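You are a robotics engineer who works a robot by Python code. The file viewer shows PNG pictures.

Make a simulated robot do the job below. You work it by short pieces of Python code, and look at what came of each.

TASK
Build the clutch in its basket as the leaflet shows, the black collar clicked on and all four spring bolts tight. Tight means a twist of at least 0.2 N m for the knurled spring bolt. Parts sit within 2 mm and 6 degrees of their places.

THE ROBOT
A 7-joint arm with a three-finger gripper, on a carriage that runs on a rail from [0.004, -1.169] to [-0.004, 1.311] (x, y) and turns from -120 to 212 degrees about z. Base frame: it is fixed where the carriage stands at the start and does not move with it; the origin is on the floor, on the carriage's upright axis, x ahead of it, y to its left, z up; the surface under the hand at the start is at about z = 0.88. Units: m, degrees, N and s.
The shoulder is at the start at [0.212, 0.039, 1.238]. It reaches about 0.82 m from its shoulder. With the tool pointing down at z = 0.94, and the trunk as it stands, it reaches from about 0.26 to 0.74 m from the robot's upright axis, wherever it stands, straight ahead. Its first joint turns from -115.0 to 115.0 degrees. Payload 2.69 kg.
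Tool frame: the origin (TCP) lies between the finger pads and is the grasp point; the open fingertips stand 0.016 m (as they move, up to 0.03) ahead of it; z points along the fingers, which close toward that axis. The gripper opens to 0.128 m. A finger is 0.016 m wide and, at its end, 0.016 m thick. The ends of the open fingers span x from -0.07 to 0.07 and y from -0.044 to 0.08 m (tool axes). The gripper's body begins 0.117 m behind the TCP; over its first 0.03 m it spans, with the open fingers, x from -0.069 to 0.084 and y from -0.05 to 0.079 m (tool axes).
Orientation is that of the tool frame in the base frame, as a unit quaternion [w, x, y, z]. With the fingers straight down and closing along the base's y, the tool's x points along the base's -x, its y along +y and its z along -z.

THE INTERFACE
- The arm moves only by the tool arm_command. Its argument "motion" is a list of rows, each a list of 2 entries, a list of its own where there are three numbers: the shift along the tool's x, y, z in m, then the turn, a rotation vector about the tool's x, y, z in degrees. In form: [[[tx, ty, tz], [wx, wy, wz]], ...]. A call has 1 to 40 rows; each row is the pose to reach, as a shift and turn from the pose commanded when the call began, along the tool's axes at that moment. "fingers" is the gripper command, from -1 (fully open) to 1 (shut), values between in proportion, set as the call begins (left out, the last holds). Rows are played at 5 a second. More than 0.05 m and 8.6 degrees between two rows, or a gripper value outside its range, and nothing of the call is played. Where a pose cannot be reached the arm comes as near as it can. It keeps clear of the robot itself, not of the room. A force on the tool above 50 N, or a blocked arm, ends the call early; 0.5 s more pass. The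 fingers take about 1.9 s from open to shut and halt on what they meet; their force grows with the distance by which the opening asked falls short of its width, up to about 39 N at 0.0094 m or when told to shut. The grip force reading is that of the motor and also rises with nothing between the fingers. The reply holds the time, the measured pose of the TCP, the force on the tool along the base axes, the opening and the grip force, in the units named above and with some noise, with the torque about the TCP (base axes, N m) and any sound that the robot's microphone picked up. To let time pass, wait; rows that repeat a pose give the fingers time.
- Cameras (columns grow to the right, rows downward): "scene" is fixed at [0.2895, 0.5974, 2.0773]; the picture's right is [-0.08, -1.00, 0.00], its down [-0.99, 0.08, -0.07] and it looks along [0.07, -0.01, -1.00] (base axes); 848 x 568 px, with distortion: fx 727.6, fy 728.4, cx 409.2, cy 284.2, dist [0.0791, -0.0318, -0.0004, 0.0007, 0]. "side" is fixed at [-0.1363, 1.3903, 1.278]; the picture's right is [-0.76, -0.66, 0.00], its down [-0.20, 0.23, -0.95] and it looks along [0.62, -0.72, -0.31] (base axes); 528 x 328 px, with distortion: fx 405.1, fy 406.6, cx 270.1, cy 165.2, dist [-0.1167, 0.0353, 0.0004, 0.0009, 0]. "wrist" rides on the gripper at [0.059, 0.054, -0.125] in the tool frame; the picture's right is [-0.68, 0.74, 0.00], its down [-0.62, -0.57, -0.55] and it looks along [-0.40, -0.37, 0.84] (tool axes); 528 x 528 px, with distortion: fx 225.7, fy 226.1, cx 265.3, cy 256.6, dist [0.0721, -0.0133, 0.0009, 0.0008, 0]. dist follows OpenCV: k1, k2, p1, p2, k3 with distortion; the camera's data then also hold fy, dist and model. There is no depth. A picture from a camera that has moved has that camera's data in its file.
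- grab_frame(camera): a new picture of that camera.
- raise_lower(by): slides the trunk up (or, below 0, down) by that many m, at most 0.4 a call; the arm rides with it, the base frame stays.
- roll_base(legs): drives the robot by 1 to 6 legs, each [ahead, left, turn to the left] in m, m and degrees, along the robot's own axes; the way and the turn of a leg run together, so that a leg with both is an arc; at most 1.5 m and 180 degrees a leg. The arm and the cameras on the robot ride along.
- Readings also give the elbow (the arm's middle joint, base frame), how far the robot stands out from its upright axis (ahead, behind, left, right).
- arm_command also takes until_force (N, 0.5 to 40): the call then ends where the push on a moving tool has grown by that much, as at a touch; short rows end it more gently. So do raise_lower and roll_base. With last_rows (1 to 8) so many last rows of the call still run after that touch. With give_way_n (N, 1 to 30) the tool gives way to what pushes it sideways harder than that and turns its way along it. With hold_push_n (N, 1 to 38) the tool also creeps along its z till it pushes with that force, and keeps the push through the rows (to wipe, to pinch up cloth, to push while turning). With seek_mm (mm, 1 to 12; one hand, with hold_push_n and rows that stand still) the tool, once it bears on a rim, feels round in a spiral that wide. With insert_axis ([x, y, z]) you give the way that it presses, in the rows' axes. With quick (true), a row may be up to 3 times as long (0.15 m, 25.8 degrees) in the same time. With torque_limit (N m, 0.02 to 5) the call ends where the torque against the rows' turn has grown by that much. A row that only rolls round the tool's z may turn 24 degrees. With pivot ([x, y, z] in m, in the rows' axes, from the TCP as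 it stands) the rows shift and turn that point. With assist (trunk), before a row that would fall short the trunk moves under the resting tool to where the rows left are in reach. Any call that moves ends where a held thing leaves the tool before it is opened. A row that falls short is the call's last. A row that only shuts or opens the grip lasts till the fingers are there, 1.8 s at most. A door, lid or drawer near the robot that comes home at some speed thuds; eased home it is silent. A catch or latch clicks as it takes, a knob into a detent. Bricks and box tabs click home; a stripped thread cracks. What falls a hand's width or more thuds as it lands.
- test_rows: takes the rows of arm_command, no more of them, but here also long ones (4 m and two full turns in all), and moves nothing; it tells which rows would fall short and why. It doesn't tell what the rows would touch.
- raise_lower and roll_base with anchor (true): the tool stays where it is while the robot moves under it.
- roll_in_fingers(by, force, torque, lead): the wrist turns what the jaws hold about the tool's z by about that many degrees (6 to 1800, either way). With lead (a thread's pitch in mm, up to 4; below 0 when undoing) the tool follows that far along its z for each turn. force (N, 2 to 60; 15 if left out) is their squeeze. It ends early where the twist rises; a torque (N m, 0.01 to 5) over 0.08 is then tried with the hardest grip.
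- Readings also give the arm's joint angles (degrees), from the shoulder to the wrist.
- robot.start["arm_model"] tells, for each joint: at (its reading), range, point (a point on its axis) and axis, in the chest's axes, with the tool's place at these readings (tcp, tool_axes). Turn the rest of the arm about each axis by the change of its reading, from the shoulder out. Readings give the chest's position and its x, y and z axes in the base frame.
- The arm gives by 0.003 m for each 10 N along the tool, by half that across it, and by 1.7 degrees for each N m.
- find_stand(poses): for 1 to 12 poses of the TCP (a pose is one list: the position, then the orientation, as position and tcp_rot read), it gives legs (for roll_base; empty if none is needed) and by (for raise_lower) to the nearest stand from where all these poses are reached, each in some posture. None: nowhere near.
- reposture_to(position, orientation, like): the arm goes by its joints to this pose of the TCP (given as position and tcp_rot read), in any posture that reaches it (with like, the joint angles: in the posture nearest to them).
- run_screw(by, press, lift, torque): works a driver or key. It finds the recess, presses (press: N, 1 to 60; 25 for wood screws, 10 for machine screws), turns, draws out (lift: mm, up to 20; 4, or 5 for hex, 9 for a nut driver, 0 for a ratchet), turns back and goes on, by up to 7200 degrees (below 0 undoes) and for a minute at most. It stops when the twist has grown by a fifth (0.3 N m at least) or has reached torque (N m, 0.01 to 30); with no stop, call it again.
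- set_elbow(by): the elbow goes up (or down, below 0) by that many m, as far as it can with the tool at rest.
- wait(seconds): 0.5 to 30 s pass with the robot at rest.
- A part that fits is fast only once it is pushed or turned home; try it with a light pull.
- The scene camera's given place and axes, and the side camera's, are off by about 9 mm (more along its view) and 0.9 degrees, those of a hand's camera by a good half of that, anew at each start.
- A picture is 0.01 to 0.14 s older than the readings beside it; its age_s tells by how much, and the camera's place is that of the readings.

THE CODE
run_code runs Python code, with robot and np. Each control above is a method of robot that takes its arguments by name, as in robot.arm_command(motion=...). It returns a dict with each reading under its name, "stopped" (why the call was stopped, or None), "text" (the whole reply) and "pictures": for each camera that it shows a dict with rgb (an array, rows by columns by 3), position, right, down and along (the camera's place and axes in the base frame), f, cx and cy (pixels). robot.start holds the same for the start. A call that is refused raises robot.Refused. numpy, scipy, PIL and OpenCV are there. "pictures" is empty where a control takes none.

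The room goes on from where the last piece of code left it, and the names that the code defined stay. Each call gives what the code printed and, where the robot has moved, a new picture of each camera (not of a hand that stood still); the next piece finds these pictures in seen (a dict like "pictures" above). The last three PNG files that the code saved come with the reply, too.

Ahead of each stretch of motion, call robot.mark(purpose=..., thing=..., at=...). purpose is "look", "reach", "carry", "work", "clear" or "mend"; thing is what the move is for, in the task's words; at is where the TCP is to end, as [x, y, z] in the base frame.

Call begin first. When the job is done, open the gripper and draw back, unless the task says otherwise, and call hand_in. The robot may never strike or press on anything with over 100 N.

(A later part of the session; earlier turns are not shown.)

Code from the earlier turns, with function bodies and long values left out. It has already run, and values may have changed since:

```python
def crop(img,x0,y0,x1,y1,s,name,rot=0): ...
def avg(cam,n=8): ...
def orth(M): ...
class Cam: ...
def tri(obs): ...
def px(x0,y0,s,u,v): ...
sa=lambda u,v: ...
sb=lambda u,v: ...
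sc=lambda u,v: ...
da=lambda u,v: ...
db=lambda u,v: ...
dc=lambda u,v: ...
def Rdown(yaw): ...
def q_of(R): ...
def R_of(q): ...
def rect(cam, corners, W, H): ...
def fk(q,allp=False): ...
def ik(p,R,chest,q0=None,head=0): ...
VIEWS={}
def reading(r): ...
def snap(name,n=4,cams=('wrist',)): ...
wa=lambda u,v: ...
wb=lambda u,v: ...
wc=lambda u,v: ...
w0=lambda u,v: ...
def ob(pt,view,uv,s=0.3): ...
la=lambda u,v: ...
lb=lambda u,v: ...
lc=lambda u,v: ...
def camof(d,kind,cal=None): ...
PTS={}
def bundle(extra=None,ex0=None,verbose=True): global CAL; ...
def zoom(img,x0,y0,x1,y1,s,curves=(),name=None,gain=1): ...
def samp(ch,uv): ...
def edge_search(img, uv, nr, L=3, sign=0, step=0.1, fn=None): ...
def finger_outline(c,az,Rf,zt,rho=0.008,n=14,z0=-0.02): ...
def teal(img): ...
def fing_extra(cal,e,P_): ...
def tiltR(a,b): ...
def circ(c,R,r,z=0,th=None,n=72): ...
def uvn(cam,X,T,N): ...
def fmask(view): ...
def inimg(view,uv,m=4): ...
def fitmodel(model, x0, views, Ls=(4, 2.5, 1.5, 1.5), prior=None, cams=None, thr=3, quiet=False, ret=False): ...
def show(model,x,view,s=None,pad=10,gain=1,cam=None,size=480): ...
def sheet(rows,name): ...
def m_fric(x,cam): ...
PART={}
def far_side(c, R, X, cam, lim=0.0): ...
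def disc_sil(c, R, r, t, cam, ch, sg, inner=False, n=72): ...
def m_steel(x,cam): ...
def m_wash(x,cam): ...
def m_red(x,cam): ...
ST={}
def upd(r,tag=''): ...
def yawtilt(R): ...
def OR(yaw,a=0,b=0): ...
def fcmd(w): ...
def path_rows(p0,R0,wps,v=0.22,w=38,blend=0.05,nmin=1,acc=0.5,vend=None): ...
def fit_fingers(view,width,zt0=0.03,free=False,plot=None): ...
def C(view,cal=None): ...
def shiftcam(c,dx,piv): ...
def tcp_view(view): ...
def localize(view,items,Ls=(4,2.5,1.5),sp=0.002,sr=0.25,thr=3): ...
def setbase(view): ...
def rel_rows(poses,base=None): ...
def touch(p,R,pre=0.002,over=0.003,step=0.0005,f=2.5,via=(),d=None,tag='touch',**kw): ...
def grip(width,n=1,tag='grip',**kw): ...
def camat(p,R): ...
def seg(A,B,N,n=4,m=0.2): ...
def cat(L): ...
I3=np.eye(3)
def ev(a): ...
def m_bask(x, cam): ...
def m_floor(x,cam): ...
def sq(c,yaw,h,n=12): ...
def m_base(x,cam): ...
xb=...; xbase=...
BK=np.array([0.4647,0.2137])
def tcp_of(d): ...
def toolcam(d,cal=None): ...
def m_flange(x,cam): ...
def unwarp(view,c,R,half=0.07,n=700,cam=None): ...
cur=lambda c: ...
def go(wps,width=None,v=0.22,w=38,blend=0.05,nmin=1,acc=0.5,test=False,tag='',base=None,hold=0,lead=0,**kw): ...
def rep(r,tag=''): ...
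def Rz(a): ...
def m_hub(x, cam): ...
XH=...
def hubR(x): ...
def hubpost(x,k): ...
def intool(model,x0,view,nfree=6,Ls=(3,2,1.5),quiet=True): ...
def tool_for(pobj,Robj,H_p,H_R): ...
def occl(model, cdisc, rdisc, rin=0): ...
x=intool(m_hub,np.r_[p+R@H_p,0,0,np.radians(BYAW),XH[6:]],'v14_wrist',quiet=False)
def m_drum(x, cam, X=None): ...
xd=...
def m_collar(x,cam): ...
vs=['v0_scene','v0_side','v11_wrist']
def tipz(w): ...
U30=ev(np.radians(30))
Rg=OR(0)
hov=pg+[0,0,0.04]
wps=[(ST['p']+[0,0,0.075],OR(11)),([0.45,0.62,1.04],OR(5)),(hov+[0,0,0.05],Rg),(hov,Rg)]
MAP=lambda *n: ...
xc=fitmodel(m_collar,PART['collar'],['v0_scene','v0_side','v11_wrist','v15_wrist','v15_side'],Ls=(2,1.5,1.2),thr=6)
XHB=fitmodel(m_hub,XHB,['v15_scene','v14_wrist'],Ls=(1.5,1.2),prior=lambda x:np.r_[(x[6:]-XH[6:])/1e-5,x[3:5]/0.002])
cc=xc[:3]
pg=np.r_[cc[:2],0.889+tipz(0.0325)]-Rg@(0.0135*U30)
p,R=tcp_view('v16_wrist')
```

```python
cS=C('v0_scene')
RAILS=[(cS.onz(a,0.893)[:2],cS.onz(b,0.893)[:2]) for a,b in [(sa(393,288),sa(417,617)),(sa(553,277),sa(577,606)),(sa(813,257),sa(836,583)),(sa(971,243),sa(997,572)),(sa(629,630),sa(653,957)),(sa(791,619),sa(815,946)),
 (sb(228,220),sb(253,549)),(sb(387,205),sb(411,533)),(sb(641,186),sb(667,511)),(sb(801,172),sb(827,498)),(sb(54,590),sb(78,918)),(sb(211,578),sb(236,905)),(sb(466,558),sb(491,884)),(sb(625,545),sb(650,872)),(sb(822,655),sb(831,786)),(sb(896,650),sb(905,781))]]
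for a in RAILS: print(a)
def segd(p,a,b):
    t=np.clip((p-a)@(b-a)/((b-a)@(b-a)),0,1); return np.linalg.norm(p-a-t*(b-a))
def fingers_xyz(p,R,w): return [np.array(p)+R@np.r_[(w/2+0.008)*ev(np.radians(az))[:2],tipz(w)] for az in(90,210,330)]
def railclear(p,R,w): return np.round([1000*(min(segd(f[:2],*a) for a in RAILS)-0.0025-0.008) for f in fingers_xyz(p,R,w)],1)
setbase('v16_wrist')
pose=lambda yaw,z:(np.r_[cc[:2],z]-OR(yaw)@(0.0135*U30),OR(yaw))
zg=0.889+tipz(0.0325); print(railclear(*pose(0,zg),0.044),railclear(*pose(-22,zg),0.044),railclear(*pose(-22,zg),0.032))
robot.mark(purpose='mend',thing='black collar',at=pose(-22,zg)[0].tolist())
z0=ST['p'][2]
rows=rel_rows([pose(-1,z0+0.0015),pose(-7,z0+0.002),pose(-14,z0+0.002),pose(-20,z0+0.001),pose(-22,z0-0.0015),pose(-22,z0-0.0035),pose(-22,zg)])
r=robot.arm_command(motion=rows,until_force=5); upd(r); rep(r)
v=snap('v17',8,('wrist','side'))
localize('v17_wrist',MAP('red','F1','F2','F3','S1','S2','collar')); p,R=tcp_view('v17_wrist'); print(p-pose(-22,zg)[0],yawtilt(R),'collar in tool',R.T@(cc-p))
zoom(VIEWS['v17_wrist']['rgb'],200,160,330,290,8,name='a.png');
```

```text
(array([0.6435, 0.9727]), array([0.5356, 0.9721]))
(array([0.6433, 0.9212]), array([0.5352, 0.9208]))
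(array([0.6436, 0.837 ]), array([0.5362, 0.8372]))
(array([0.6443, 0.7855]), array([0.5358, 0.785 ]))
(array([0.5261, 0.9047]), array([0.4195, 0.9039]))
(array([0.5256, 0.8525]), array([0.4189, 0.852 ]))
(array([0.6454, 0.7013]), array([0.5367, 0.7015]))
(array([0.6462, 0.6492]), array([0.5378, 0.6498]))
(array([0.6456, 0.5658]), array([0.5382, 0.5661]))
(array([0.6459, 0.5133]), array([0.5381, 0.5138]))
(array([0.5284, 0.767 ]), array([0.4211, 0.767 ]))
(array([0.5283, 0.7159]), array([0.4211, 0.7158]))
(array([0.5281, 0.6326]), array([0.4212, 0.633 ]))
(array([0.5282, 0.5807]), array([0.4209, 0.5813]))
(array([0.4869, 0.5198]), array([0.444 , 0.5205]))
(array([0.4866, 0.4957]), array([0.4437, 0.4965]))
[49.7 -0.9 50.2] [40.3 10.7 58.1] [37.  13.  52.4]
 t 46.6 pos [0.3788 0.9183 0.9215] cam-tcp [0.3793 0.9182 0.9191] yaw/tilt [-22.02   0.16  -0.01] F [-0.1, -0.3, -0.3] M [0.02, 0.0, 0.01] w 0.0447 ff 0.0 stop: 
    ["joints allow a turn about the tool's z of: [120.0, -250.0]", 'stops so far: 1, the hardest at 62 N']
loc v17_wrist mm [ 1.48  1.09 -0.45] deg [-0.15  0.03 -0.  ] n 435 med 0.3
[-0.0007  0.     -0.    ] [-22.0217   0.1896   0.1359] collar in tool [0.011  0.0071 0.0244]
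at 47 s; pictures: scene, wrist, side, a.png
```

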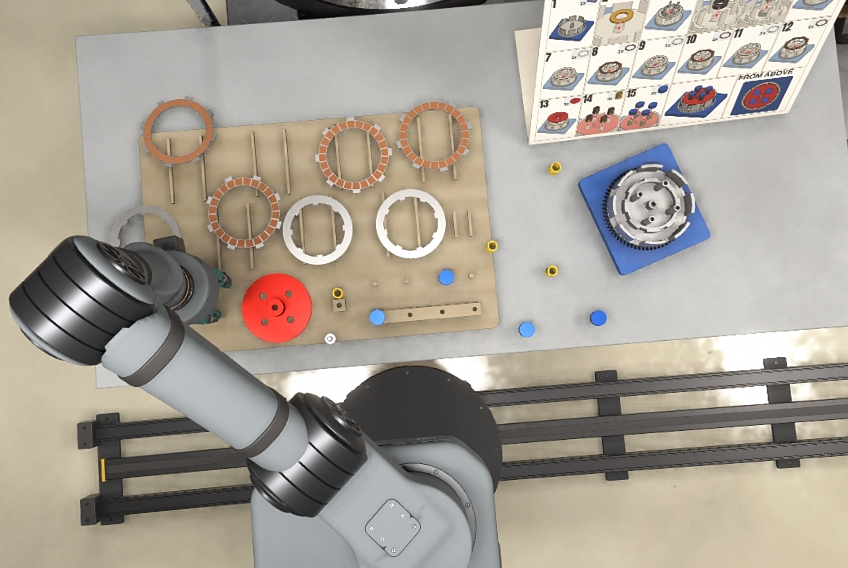

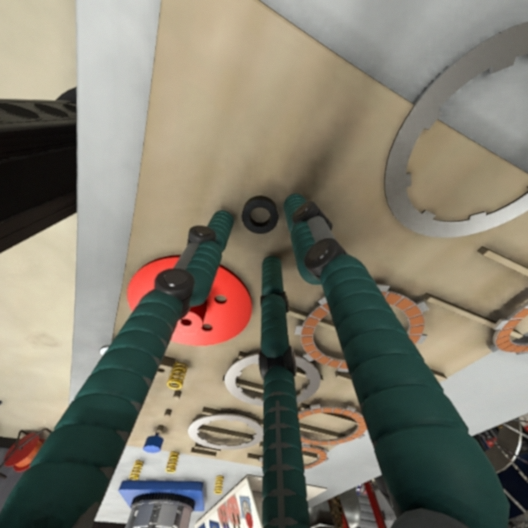

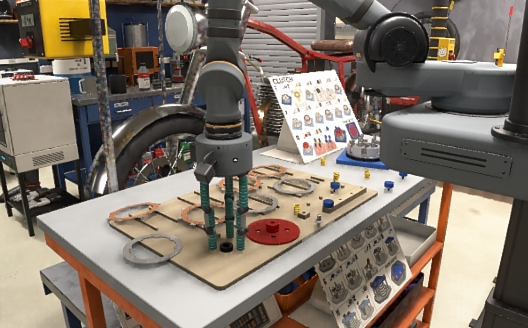

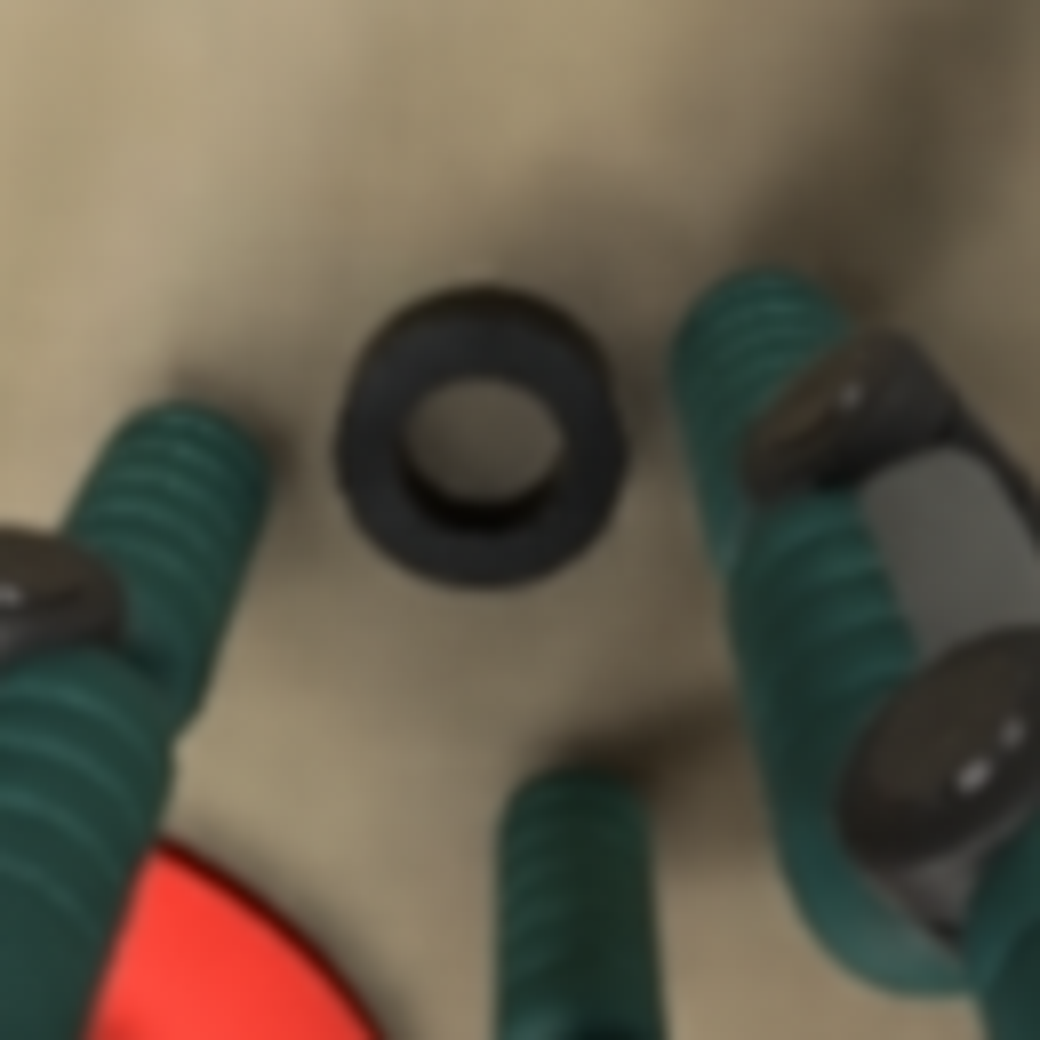

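```python
robot.mark(purpose='reach',thing='black collar',at=p.tolist())
r=grip(0.027)
v=snap('v18',8,('wrist',))
localize('v18_wrist',MAP('red','F1','F2','F3','S1','S2')); p,R=tcp_view('v18_wrist')
x=fitmodel(m_collar,PART['collar'],['v18_wrist'],Ls=(4,2,1.5),prior=lambda x:np.r_[(x[2:]-PART['collar'][2:])/1e-5]); print(x,'collar in tool',R.T@(x[:3]-p))
zoom(VIEWS['v18_wrist']['rgb'],200,160,330,290,8,name='a.png'); fit_fingers('v18_wrist',r['width'],zt0=0.028,plot='b.png')
```

```text
grip t 47.8 pos [0.3793 0.9184 0.9215] cam-tcp [0.3797 0.9183 0.9191] yaw/tilt [-22.03   0.17  -0.01] F [-0.9, -0.5, -0.7] M [0.02, 0.0, -0.01] w 0.0323 ff 15.3 stop: 
    ['mean force: [-0.16, 0.11, -0.08]', "joints allow a turn about the tool's z of: [120.0, -250.0]", 'stops so far: 1, the hardest at 62 N']
loc v18_wrist mm [ 1.75  1.46 -0.78] deg [-0.19  0.   -0.1 ] n 365 med 0.33
  med|res| [('v18_wr', 0, 30, 0.09), ('v18_wr', 1, 11, 0.2)]
[0.3733 0.9297 0.8942 0.0127 0.008  0.0073] collar in tool [0.0112 0.0063 0.0241]
fingers: tip z 0.0279 width 0.0315 off [-0.     -0.0002] med 0.19455404687522854
at 48 s; pictures: scene, wrist, side, a.png, b.png
```

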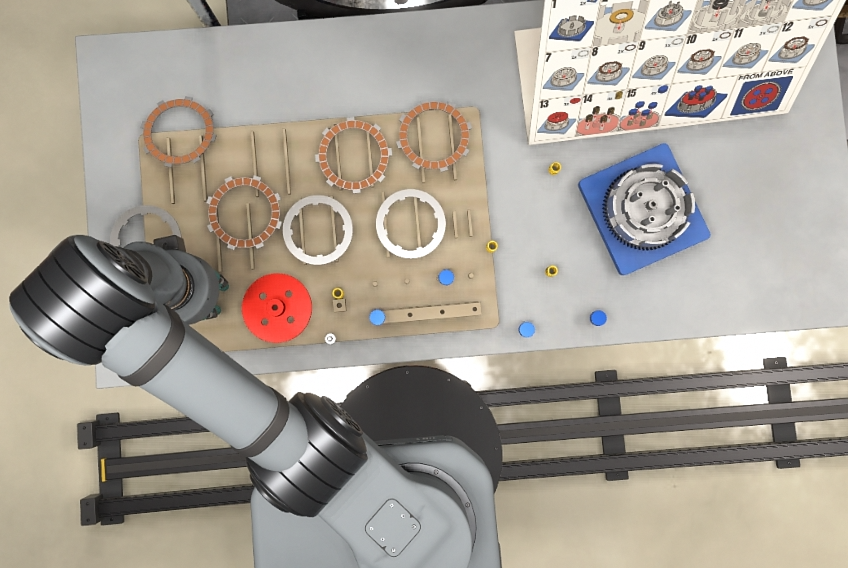

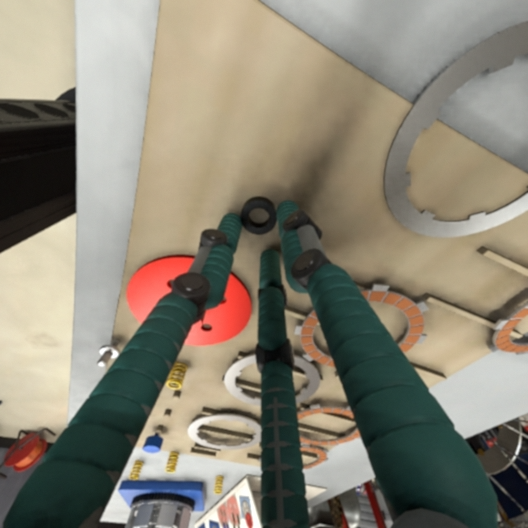

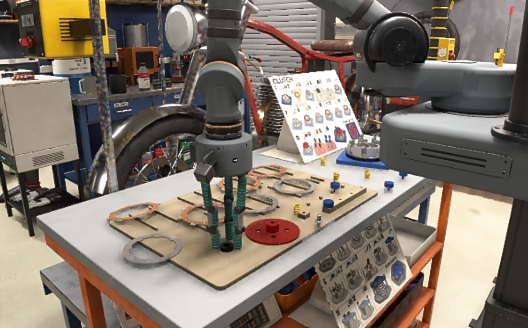

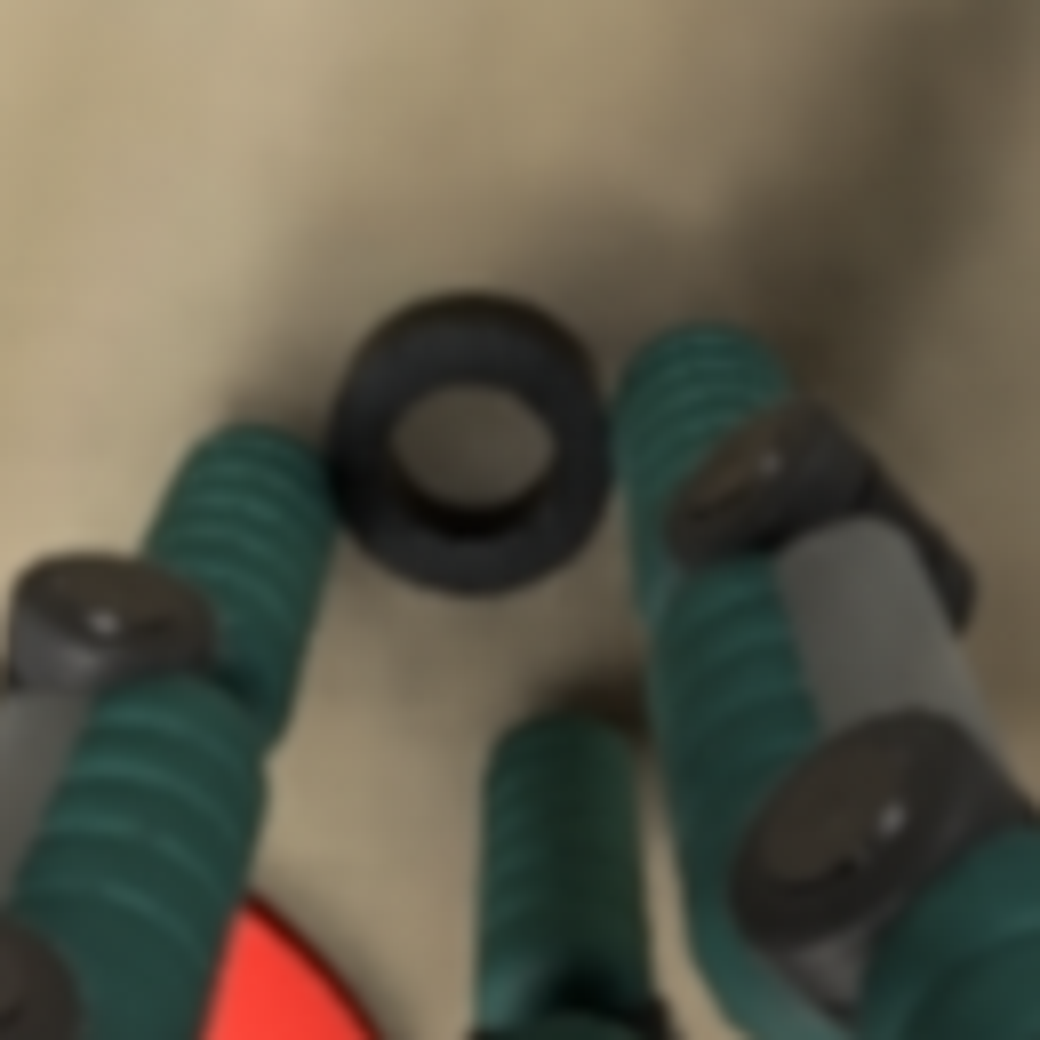

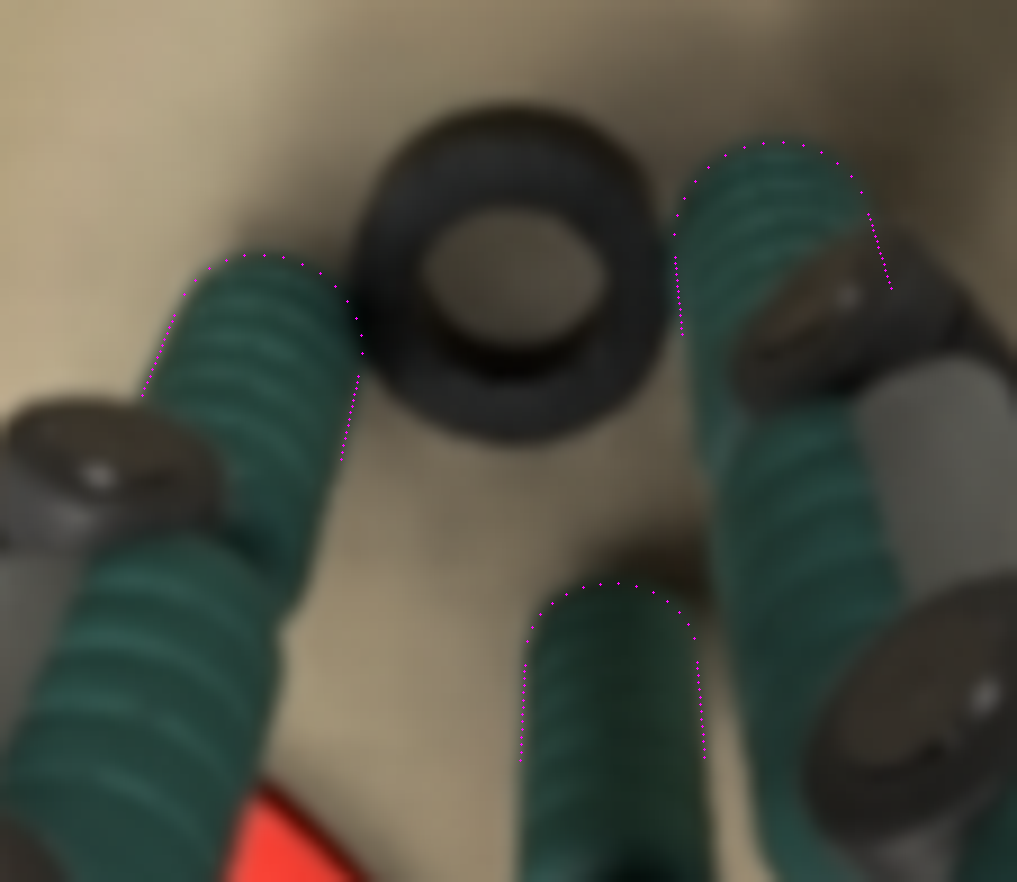

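```python
HYAW=19.35
C_p=np.array([0.0112,0.0064,0.0243])   # collar's top centre in the tool
Rc=OR(HYAW-60); pt=np.r_[BK,0.978]-Rc@C_p
setbase('v18_wrist'); ST['p']=ST['p']-[0.001,0.001,0]
robot.mark(purpose='carry',thing='black collar',at=[float(pt[0]),float(pt[1]),0.958])
wps=[(ST['p']+[0,0,0.09],OR(-22)),([0.45,0.62,1.03],OR(-31)),(pt+[0,0,0.035],Rc),(pt,Rc)]
r=go(wps,blend=[0.06,0.2,0.035])
v=snap('v19',8,('wrist','side','scene'))
def m_posts(x,cam): return [m_hub(x,cam)[1]]
def m_drumB(x,cam):
    cam.d['hub']=XHB; return m_drum(x,cam)[:2]
STAT=[(m_bask,xb),(m_base,xbase),(m_posts,XHB)]
localize('v19_wrist',STAT); p,R=tcp_view('v19_wrist'); print(p,yawtilt(R))
x=fitmodel(m_collar,np.r_[p+R@C_p,PART['collar'][3:]],['v19_wrist'],Ls=(3,2,1.5),prior=lambda x:np.r_[(x[3:]-PART['collar'][3:])/1e-5,(x[2]-(p+R@C_p)[2])/1e-4]); print(x,'collar in tool',R.T@(x[:3]-p))
zoom(VIEWS['v19_wrist']['rgb'],180,120,350,290,7,name='a.png');
```

```text
t 52.5 pos [0.4711 0.2007 1.0036] cam-tcp [0.4728 0.2006 1.0023] yaw/tilt [-40.55  -0.15   0.03] F [-0.4, 0.5, -0.6] M [0.01, 0.03, 0.0] w 0.0323 ff 15.2 stop: 
    ["joints allow a turn about the tool's z of: [210.0, -150.0]", 'stops so far: 1, the hardest at 62 N']
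    err mm [ 3.8 -1.  -0. ] deg [-0.03 -0.14  0.1 ] q [37.6, 11.0, 49.9, 83.0, -14.5, 55.0, -22.7] rows 21
loc v19_wrist mm [-0.27  0.09 -2.1 ] deg [ 0.06 -0.19  0.02] n 197 med 0.2
[0.4726 0.2007 1.0002] [-40.5322  -0.3378  -0.0293]
  med|res| [('v19_wr', 0, 28, 0.19), ('v19_wr', 1, 11, 0.4)]
[0.4683 0.2127 0.9758 0.0127 0.008  0.0073] collar in tool [0.0112 0.0063 0.0243]
at 52 s; pictures: scene, wrist, side, a.png
```

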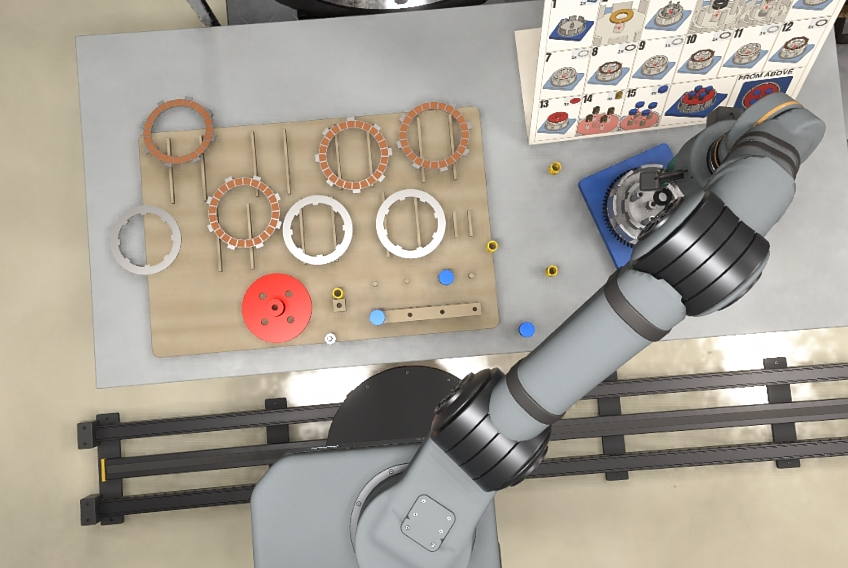

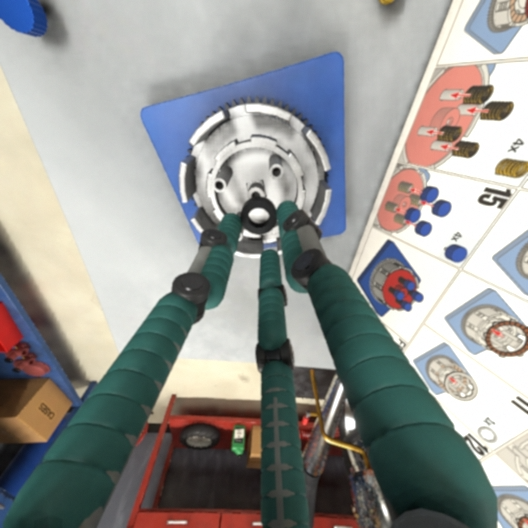

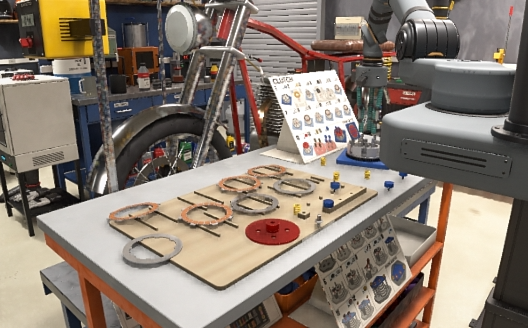

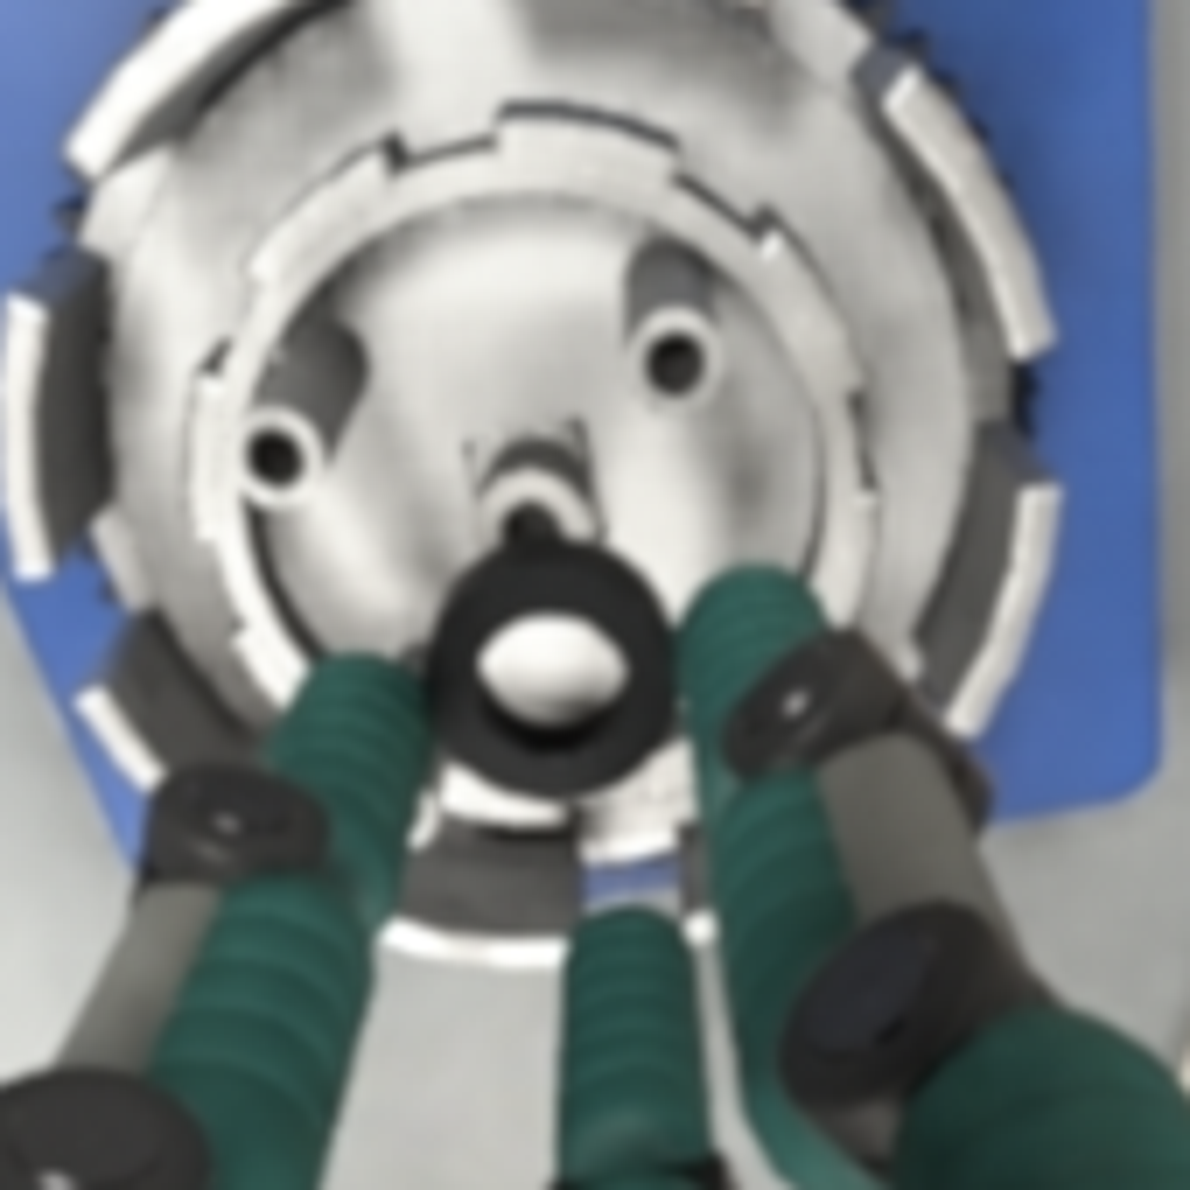

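```python
setbase('v19_wrist'); C_p=np.array([0.0112,0.0063,0.0243])
pc=lambda z:(np.r_[BK,z]-Rc@C_p,Rc)
r=go([pc(0.966),pc(0.9435)],v=0.03,acc=0.1,blend=0.005,until_force=5)
v=snap('v20',8,('wrist',))
localize('v20_wrist',STAT); p,R=tcp_view('v20_wrist'); print(p,yawtilt(R))
x=fitmodel(m_collar,np.r_[p+R@C_p,PART['collar'][3:]],['v20_wrist'],Ls=(3,2,1.5),prior=lambda x:np.r_[(x[3:]-PART['collar'][3:])/1e-5,(x[2]-(p+R@C_p)[2])/1e-4]); print(x,'collar in tool',R.T@(x[:3]-p))
c=C('v20_wrist')
zoom(VIEWS['v20_wrist']['rgb'],220,175,300,255,14,[c.proj(circ(np.r_[BK,0.9326],I3,0.0034,n=24)[0]),c.proj(circ(np.r_[BK,0.9326],I3,0.007,n=30)[0]),c.proj(circ(x[:3],I3,0.0073,n=30)[0]),c.proj(circ(x[:3],I3,0.0073,-0.008,n=30)[0])],name='a.png',gain=1.2);
```

```text
t 54.3 pos [0.4679 0.2025 0.97  ] cam-tcp [0.4687 0.202  0.9686] yaw/tilt [-40.56   0.42  -0.16] F [0.1, 0.3, -0.7] M [-0.01, -0.01, 0.04] w 0.0323 ff 14.2 stop: 
    ["joints allow a turn about the tool's z of: [210.0, -160.0]", 'stops so far: 1, the hardest at 62 N']
    err mm [-0.4  0.4  0.8] deg [0.16 0.42 0.09] q [37.1, 11.7, 53.7, 83.9, -13.5, 49.8, -21.0] rows 7
loc v20_wrist mm [ 0.71  0.22 -1.45] deg [ 0.09 -0.23  0.07] n 203 med 0.3
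[0.4695 0.2022 0.9672] [-40.4915   0.1927  -0.2451]
  med|res| [('v20_wr', 0, 25, 0.1), ('v20_wr', 1, 7, 0.22)]
[0.465  0.2144 0.9429 0.0127 0.008  0.0073] collar in tool [0.0112 0.0064 0.0243]
at 54 s; pictures: scene, wrist, side, a.png
```

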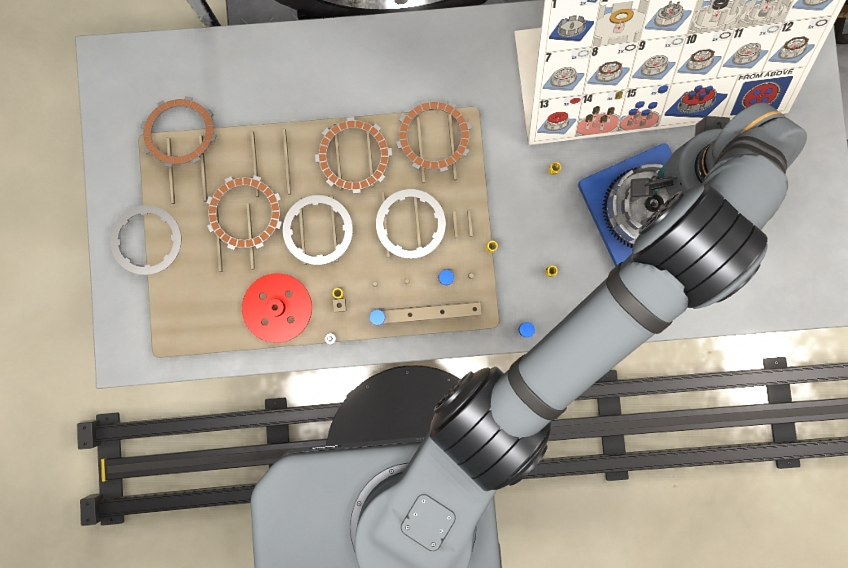

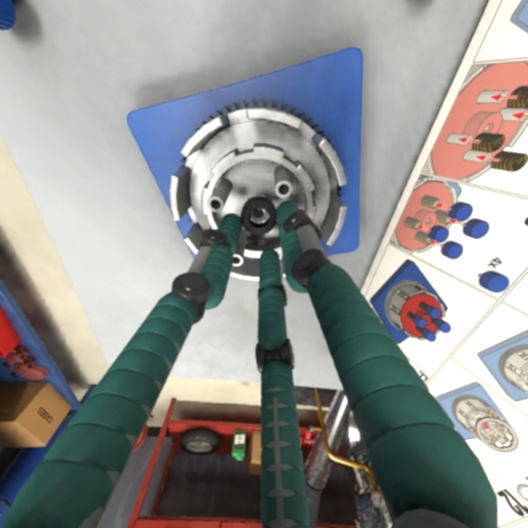

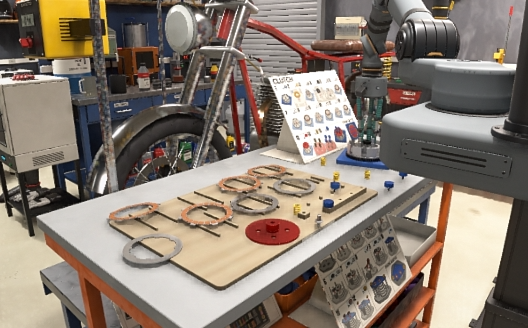

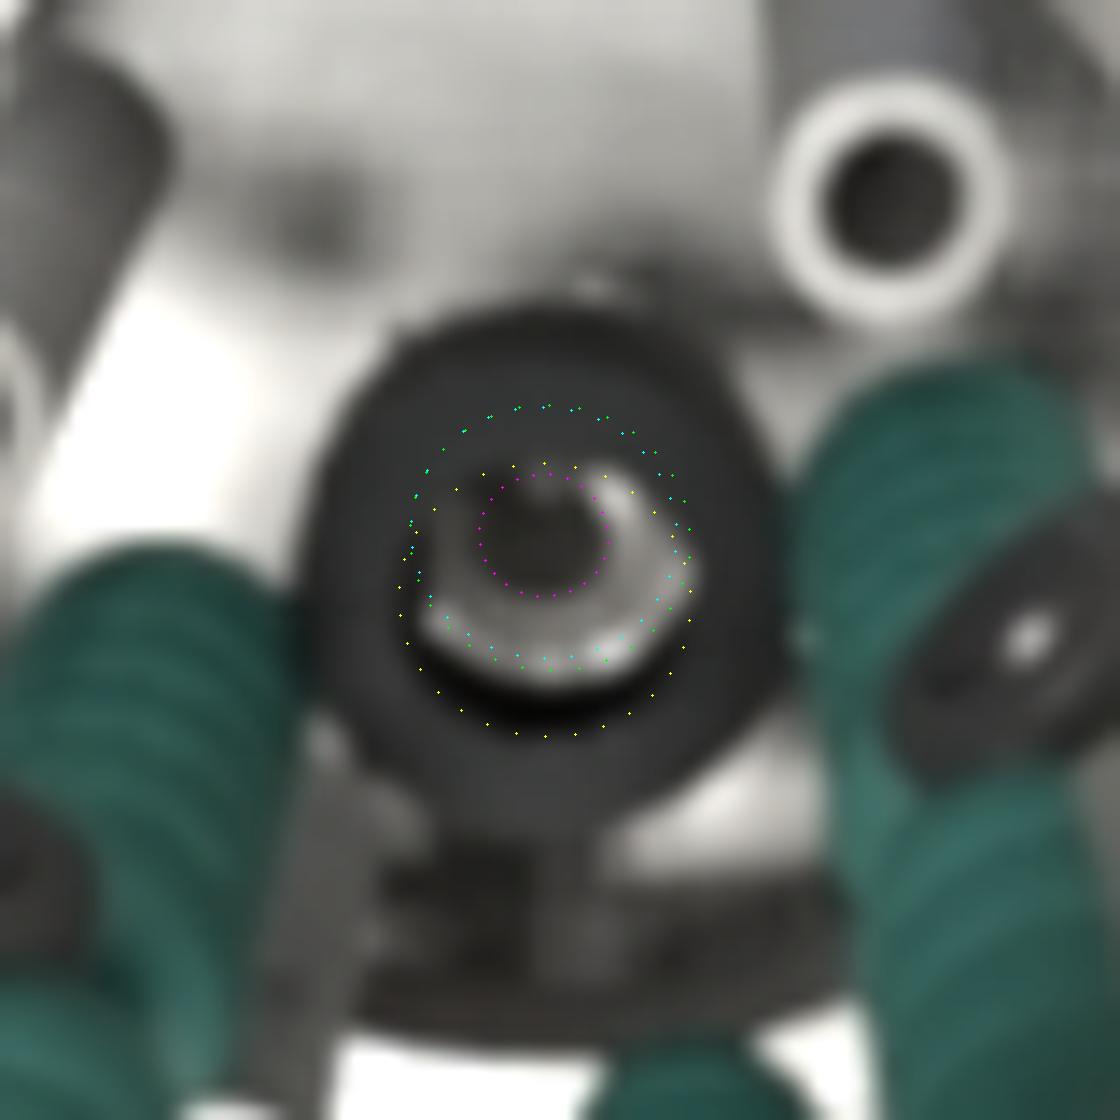

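```python
setbase('v20_wrist'); Rc=ST['R']
rows=rel_rows([pc(z) for z in np.r_[0.9428,np.arange(0.942,0.9385,-0.0007),np.arange(0.938,0.9338,-0.001)]])
r=robot.arm_command(motion=rows,until_force=3); upd(r); rep(r); print(r['stopped'],len(rows))
v=snap('v21',8,('wrist',))
localize('v21_wrist',STAT); p,R=tcp_view('v21_wrist'); print(p,yawtilt(R))
x=fitmodel(m_collar,np.r_[p+R@C_p,PART['collar'][3:]],['v21_wrist'],Ls=(3,2,1.5),prior=lambda x:np.r_[(x[3:]-PART['collar'][3:])/1e-5,(x[2]-(p+R@C_p)[2])/1e-4]); print(x,'collar in tool',R.T@(x[:3]-p))
c=C('v21_wrist')
zoom(VIEWS['v21_wrist']['rgb'],190,155,330,295,8,[c.proj(circ(np.r_[BK,0.9326],I3,0.0034,n=24)[0]),c.proj(circ(np.r_[BK,0.9326],I3,0.007,n=30)[0])],name='a.png',gain=1.2);
```

```text
t 56.0 pos [0.4681 0.2013 0.97  ] cam-tcp [0.4682 0.2027 0.9669] yaw/tilt [-40.55   0.33  -0.11] F [0.1, 0.1, -0.5] M [0.03, -0.02, 0.02] w 0.0323 ff 14.7 stop: stopped in row 6: the force on the tool changed by as much a
    ["joints allow a turn about the tool's z of: [210.0, -160.0]", 'stops so far: 1, the hardest at 62 N']
stopped in row 6: the force on the tool changed by as much as was asked; the commanded pose now lies on the row's line, as far along as the tool got 11
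loc v21_wrist mm [ 0.58 -1.06 -0.84] deg [ 0.13 -0.19  0.06] n 202 med 0.28
[0.4687 0.2016 0.9661] [-40.49     0.1447  -0.2366]
  med|res| [('v21_wr', 0, 25, 0.1), ('v21_wr', 1, 10, 0.34)]
[0.4644 0.2139 0.9418 0.0127 0.008  0.0073] collar in tool [0.0112 0.0064 0.0243]
at 56 s; pictures: scene, wrist, side, a.png
```

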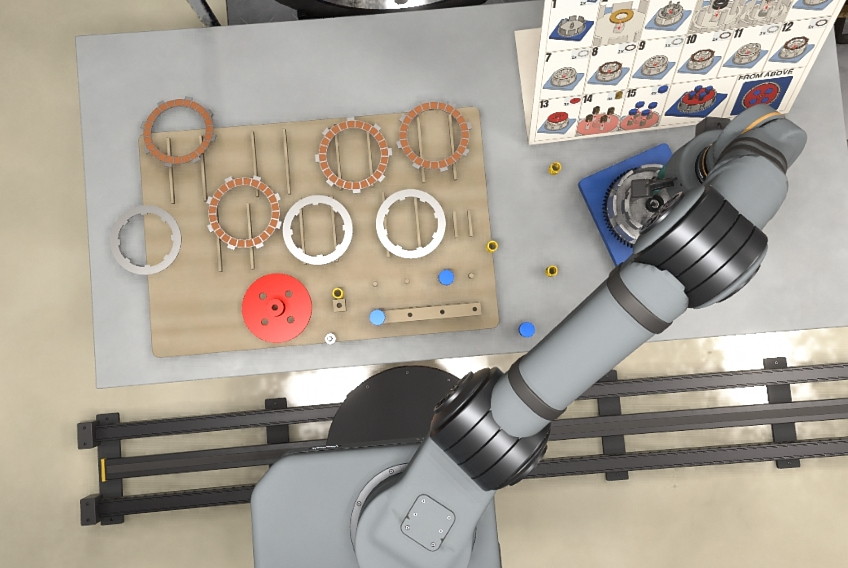

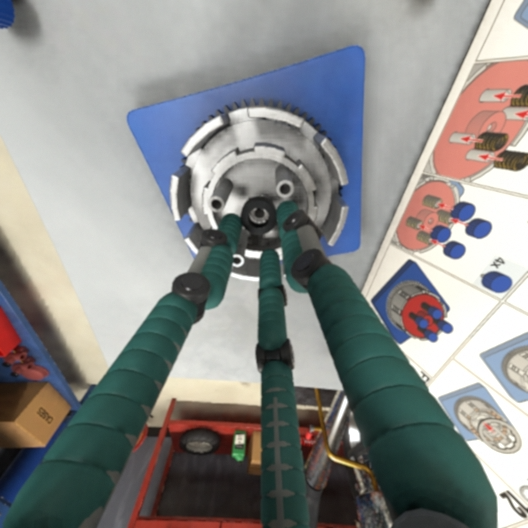

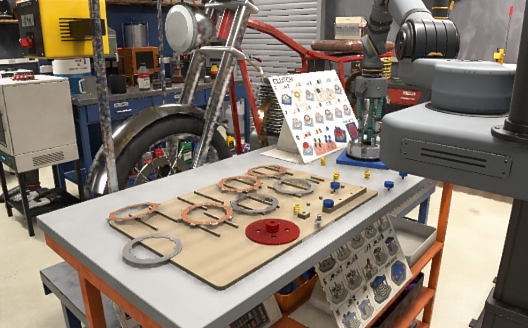

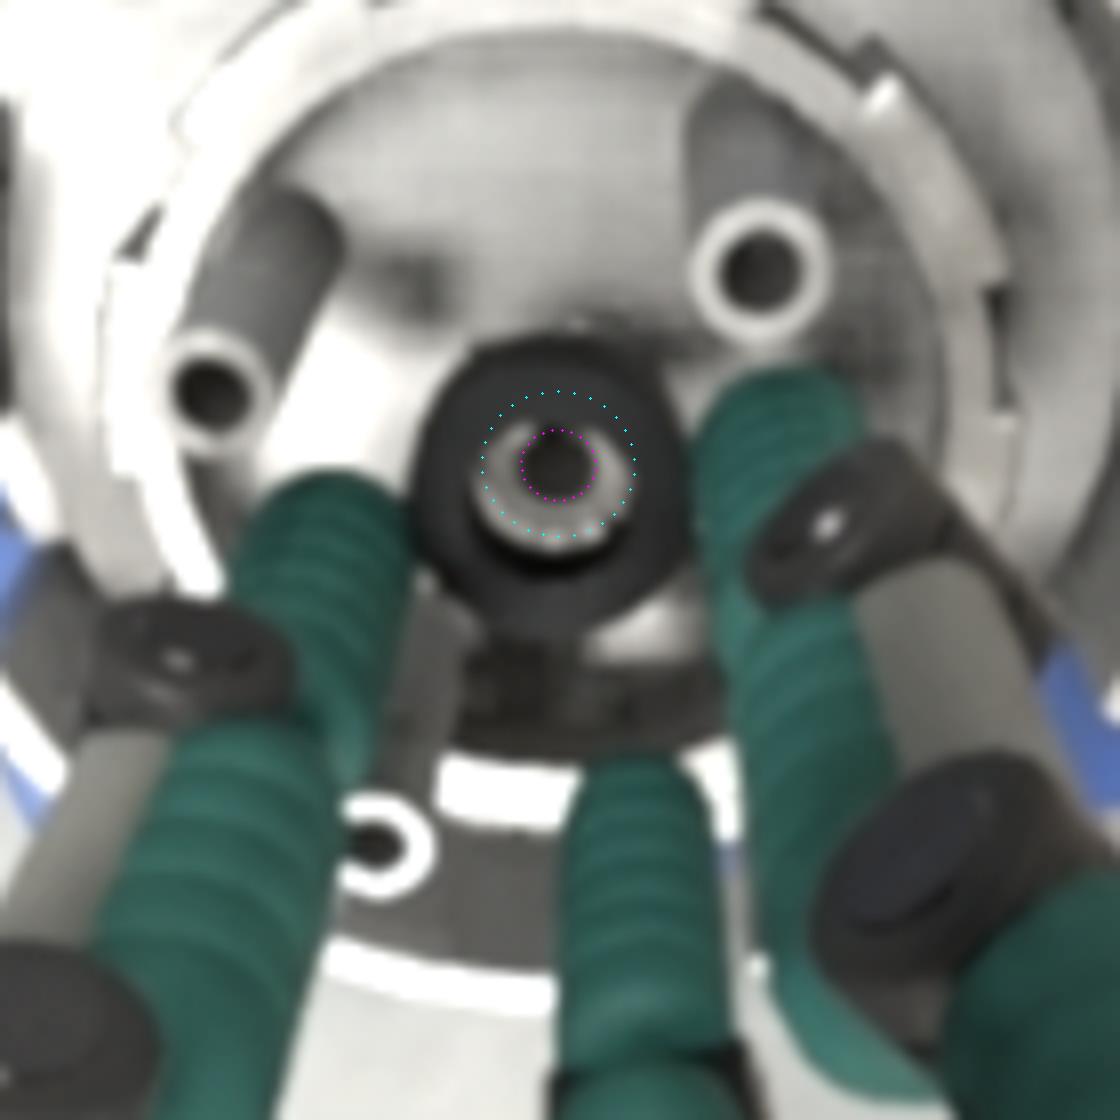

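```python
setbase('v21_wrist'); p0=ST['p'].copy(); R0=ST['R']; d=np.array([0.0005,0.0003,0])
rows=rel_rows([(p0+d+[0,0,-z],R0) for z in np.r_[0,0.0004,0.001,0.0016,0.0022,0.0028,np.arange(0.0036,0.0078,0.001)]])
r=robot.arm_command(motion=rows,until_force=4); upd(r); rep(r); print(r['stopped'],len(rows))
v=snap('v22',8,('wrist',))
localize('v22_wrist',STAT); p,R=tcp_view('v22_wrist'); print(p,yawtilt(R))
x=fitmodel(m_collar,np.r_[p+R@C_p,PART['collar'][3:]],['v22_wrist'],Ls=(3,2,1.5),prior=lambda x:np.r_[(x[3:]-PART['collar'][3:])/1e-5,(x[2]-(p+R@C_p)[2])/1e-4]); print(x,'collar in tool',R.T@(x[:3]-p))
c=C('v22_wrist')
zoom(VIEWS['v22_wrist']['rgb'],190,155,330,295,8,[c.proj(circ(np.r_[BK,0.9326],I3,0.0034,n=24)[0]),c.proj(circ(np.r_[BK,0.9326],I3,0.007,n=30)[0])],name='a.png',gain=1.2);
```

```text
t 58.5 pos [0.4674 0.2024 0.9628] cam-tcp [0.468  0.2023 0.9611] yaw/tilt [-40.47   0.37   0.01] F [0.4, 0.2, -0.4] M [0.01, -0.01, 0.0] w 0.0323 ff 14.8 stop: 
    ["joints allow a turn about the tool's z of: [210.0, -160.0]", 'stops so far: 1, the hardest at 62 N']
None 11
loc v22_wrist mm [ 0.86 -0.51 -2.06] deg [ 0.28 -0.21 -0.  ] n 203 med 0.3
[0.4689 0.2018 0.959 ] [-40.471    0.1602  -0.2649]
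  med|res| [('v22_wr', 0, 29, 0.1), ('v22_wr', 1, 11, 0.11)]
[0.4645 0.214  0.9348 0.0127 0.008  0.0073] collar in tool [0.0111 0.0064 0.0243]
at 58 s; pictures: scene, wrist, side, a.png
```

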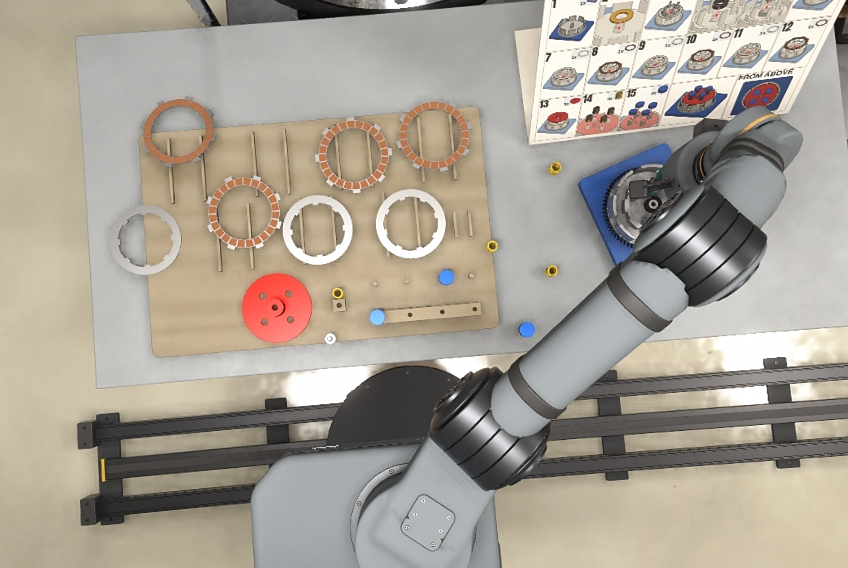

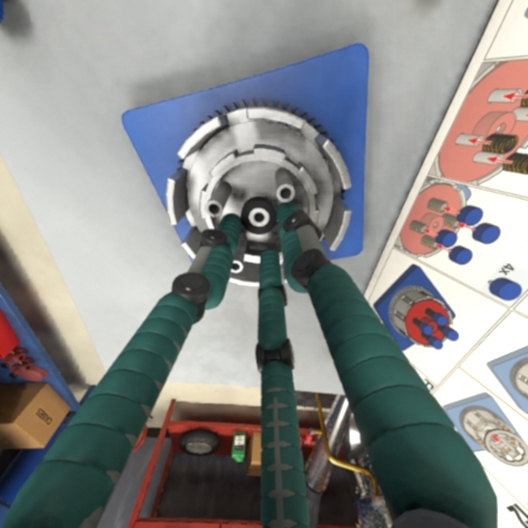

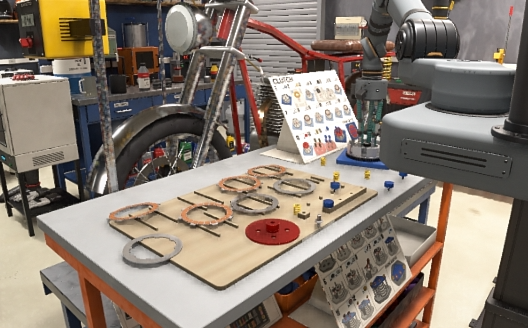

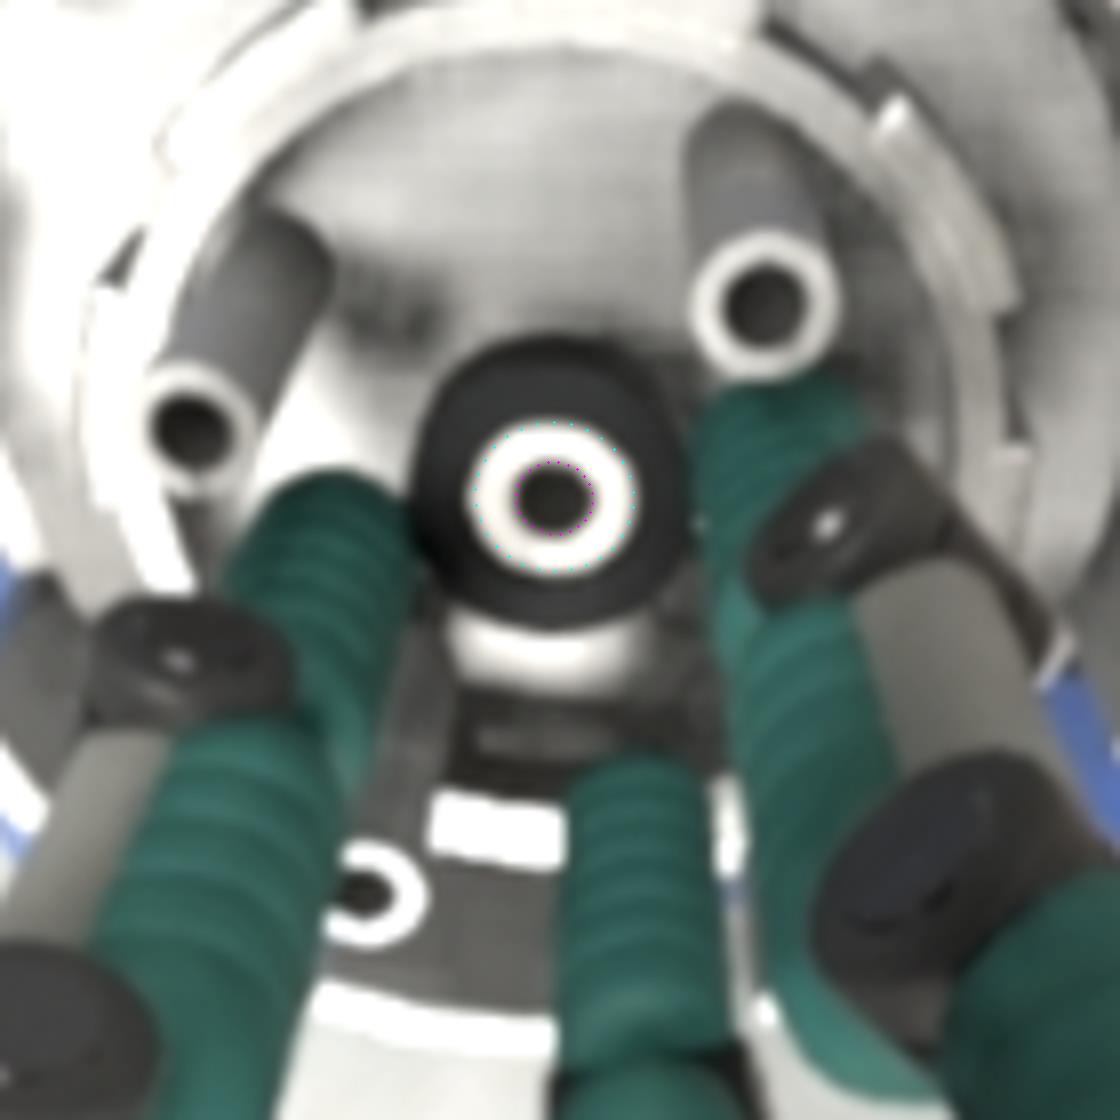

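```python
robot.mark(purpose='work',thing='black collar',at=[0.4665,0.207,0.955])
r=grip(0.037)
v=snap('v23',8,('wrist','scene'))
localize('v23_wrist',STAT); p,R=tcp_view('v23_wrist'); print(p,yawtilt(R))
for z0 in(0.926,0.93):
    x=fitmodel(lambda x,c:m_collar(x,c)[:1],np.r_[BK,z0,PART['collar'][3:]],['v23_wrist'],Ls=(3,2,1.5),prior=lambda x:np.r_[(x[3:]-PART['collar'][3:])/1e-5,(x[:2]-[0.4646,0.2139])/1e-4]); print(x)
c=C('v23_wrist')
zoom(VIEWS['v23_wrist']['rgb'],190,155,330,295,8,[c.proj(m_collar(x,c)[0][0])],name='a.png',gain=1.2);
```

```text
grip t 59.0 pos [0.4675 0.2024 0.9628] cam-tcp [0.468  0.2023 0.9611] yaw/tilt [-40.46   0.36   0.03] F [-0.3, 0.3, 1.4] M [0.01, 0.0, -0.03] w 0.0371 ff 0.0 stop: 
    ['mean force: [-0.32, 0.08, -0.06]', "joints allow a turn about the tool's z of: [210.0, -160.0]", 'stops so far: 1, the hardest at 62 N']
loc v23_wrist mm [ 0.89 -0.5  -1.99] deg [ 0.26 -0.17 -0.  ] n 209 med 0.3
[0.4689 0.2018 0.9591] [-40.4599   0.1924  -0.2334]
  med|res| [('v23_wr', 0, 40, 0.1)]
[0.4643 0.2141 0.928  0.0127 0.008  0.0073]
  med|res| [('v23_wr', 0, 40, 0.1)]
[0.4643 0.214  0.9279 0.0127 0.008  0.0073]
at 59 s; pictures: scene, wrist, side, a.png
```

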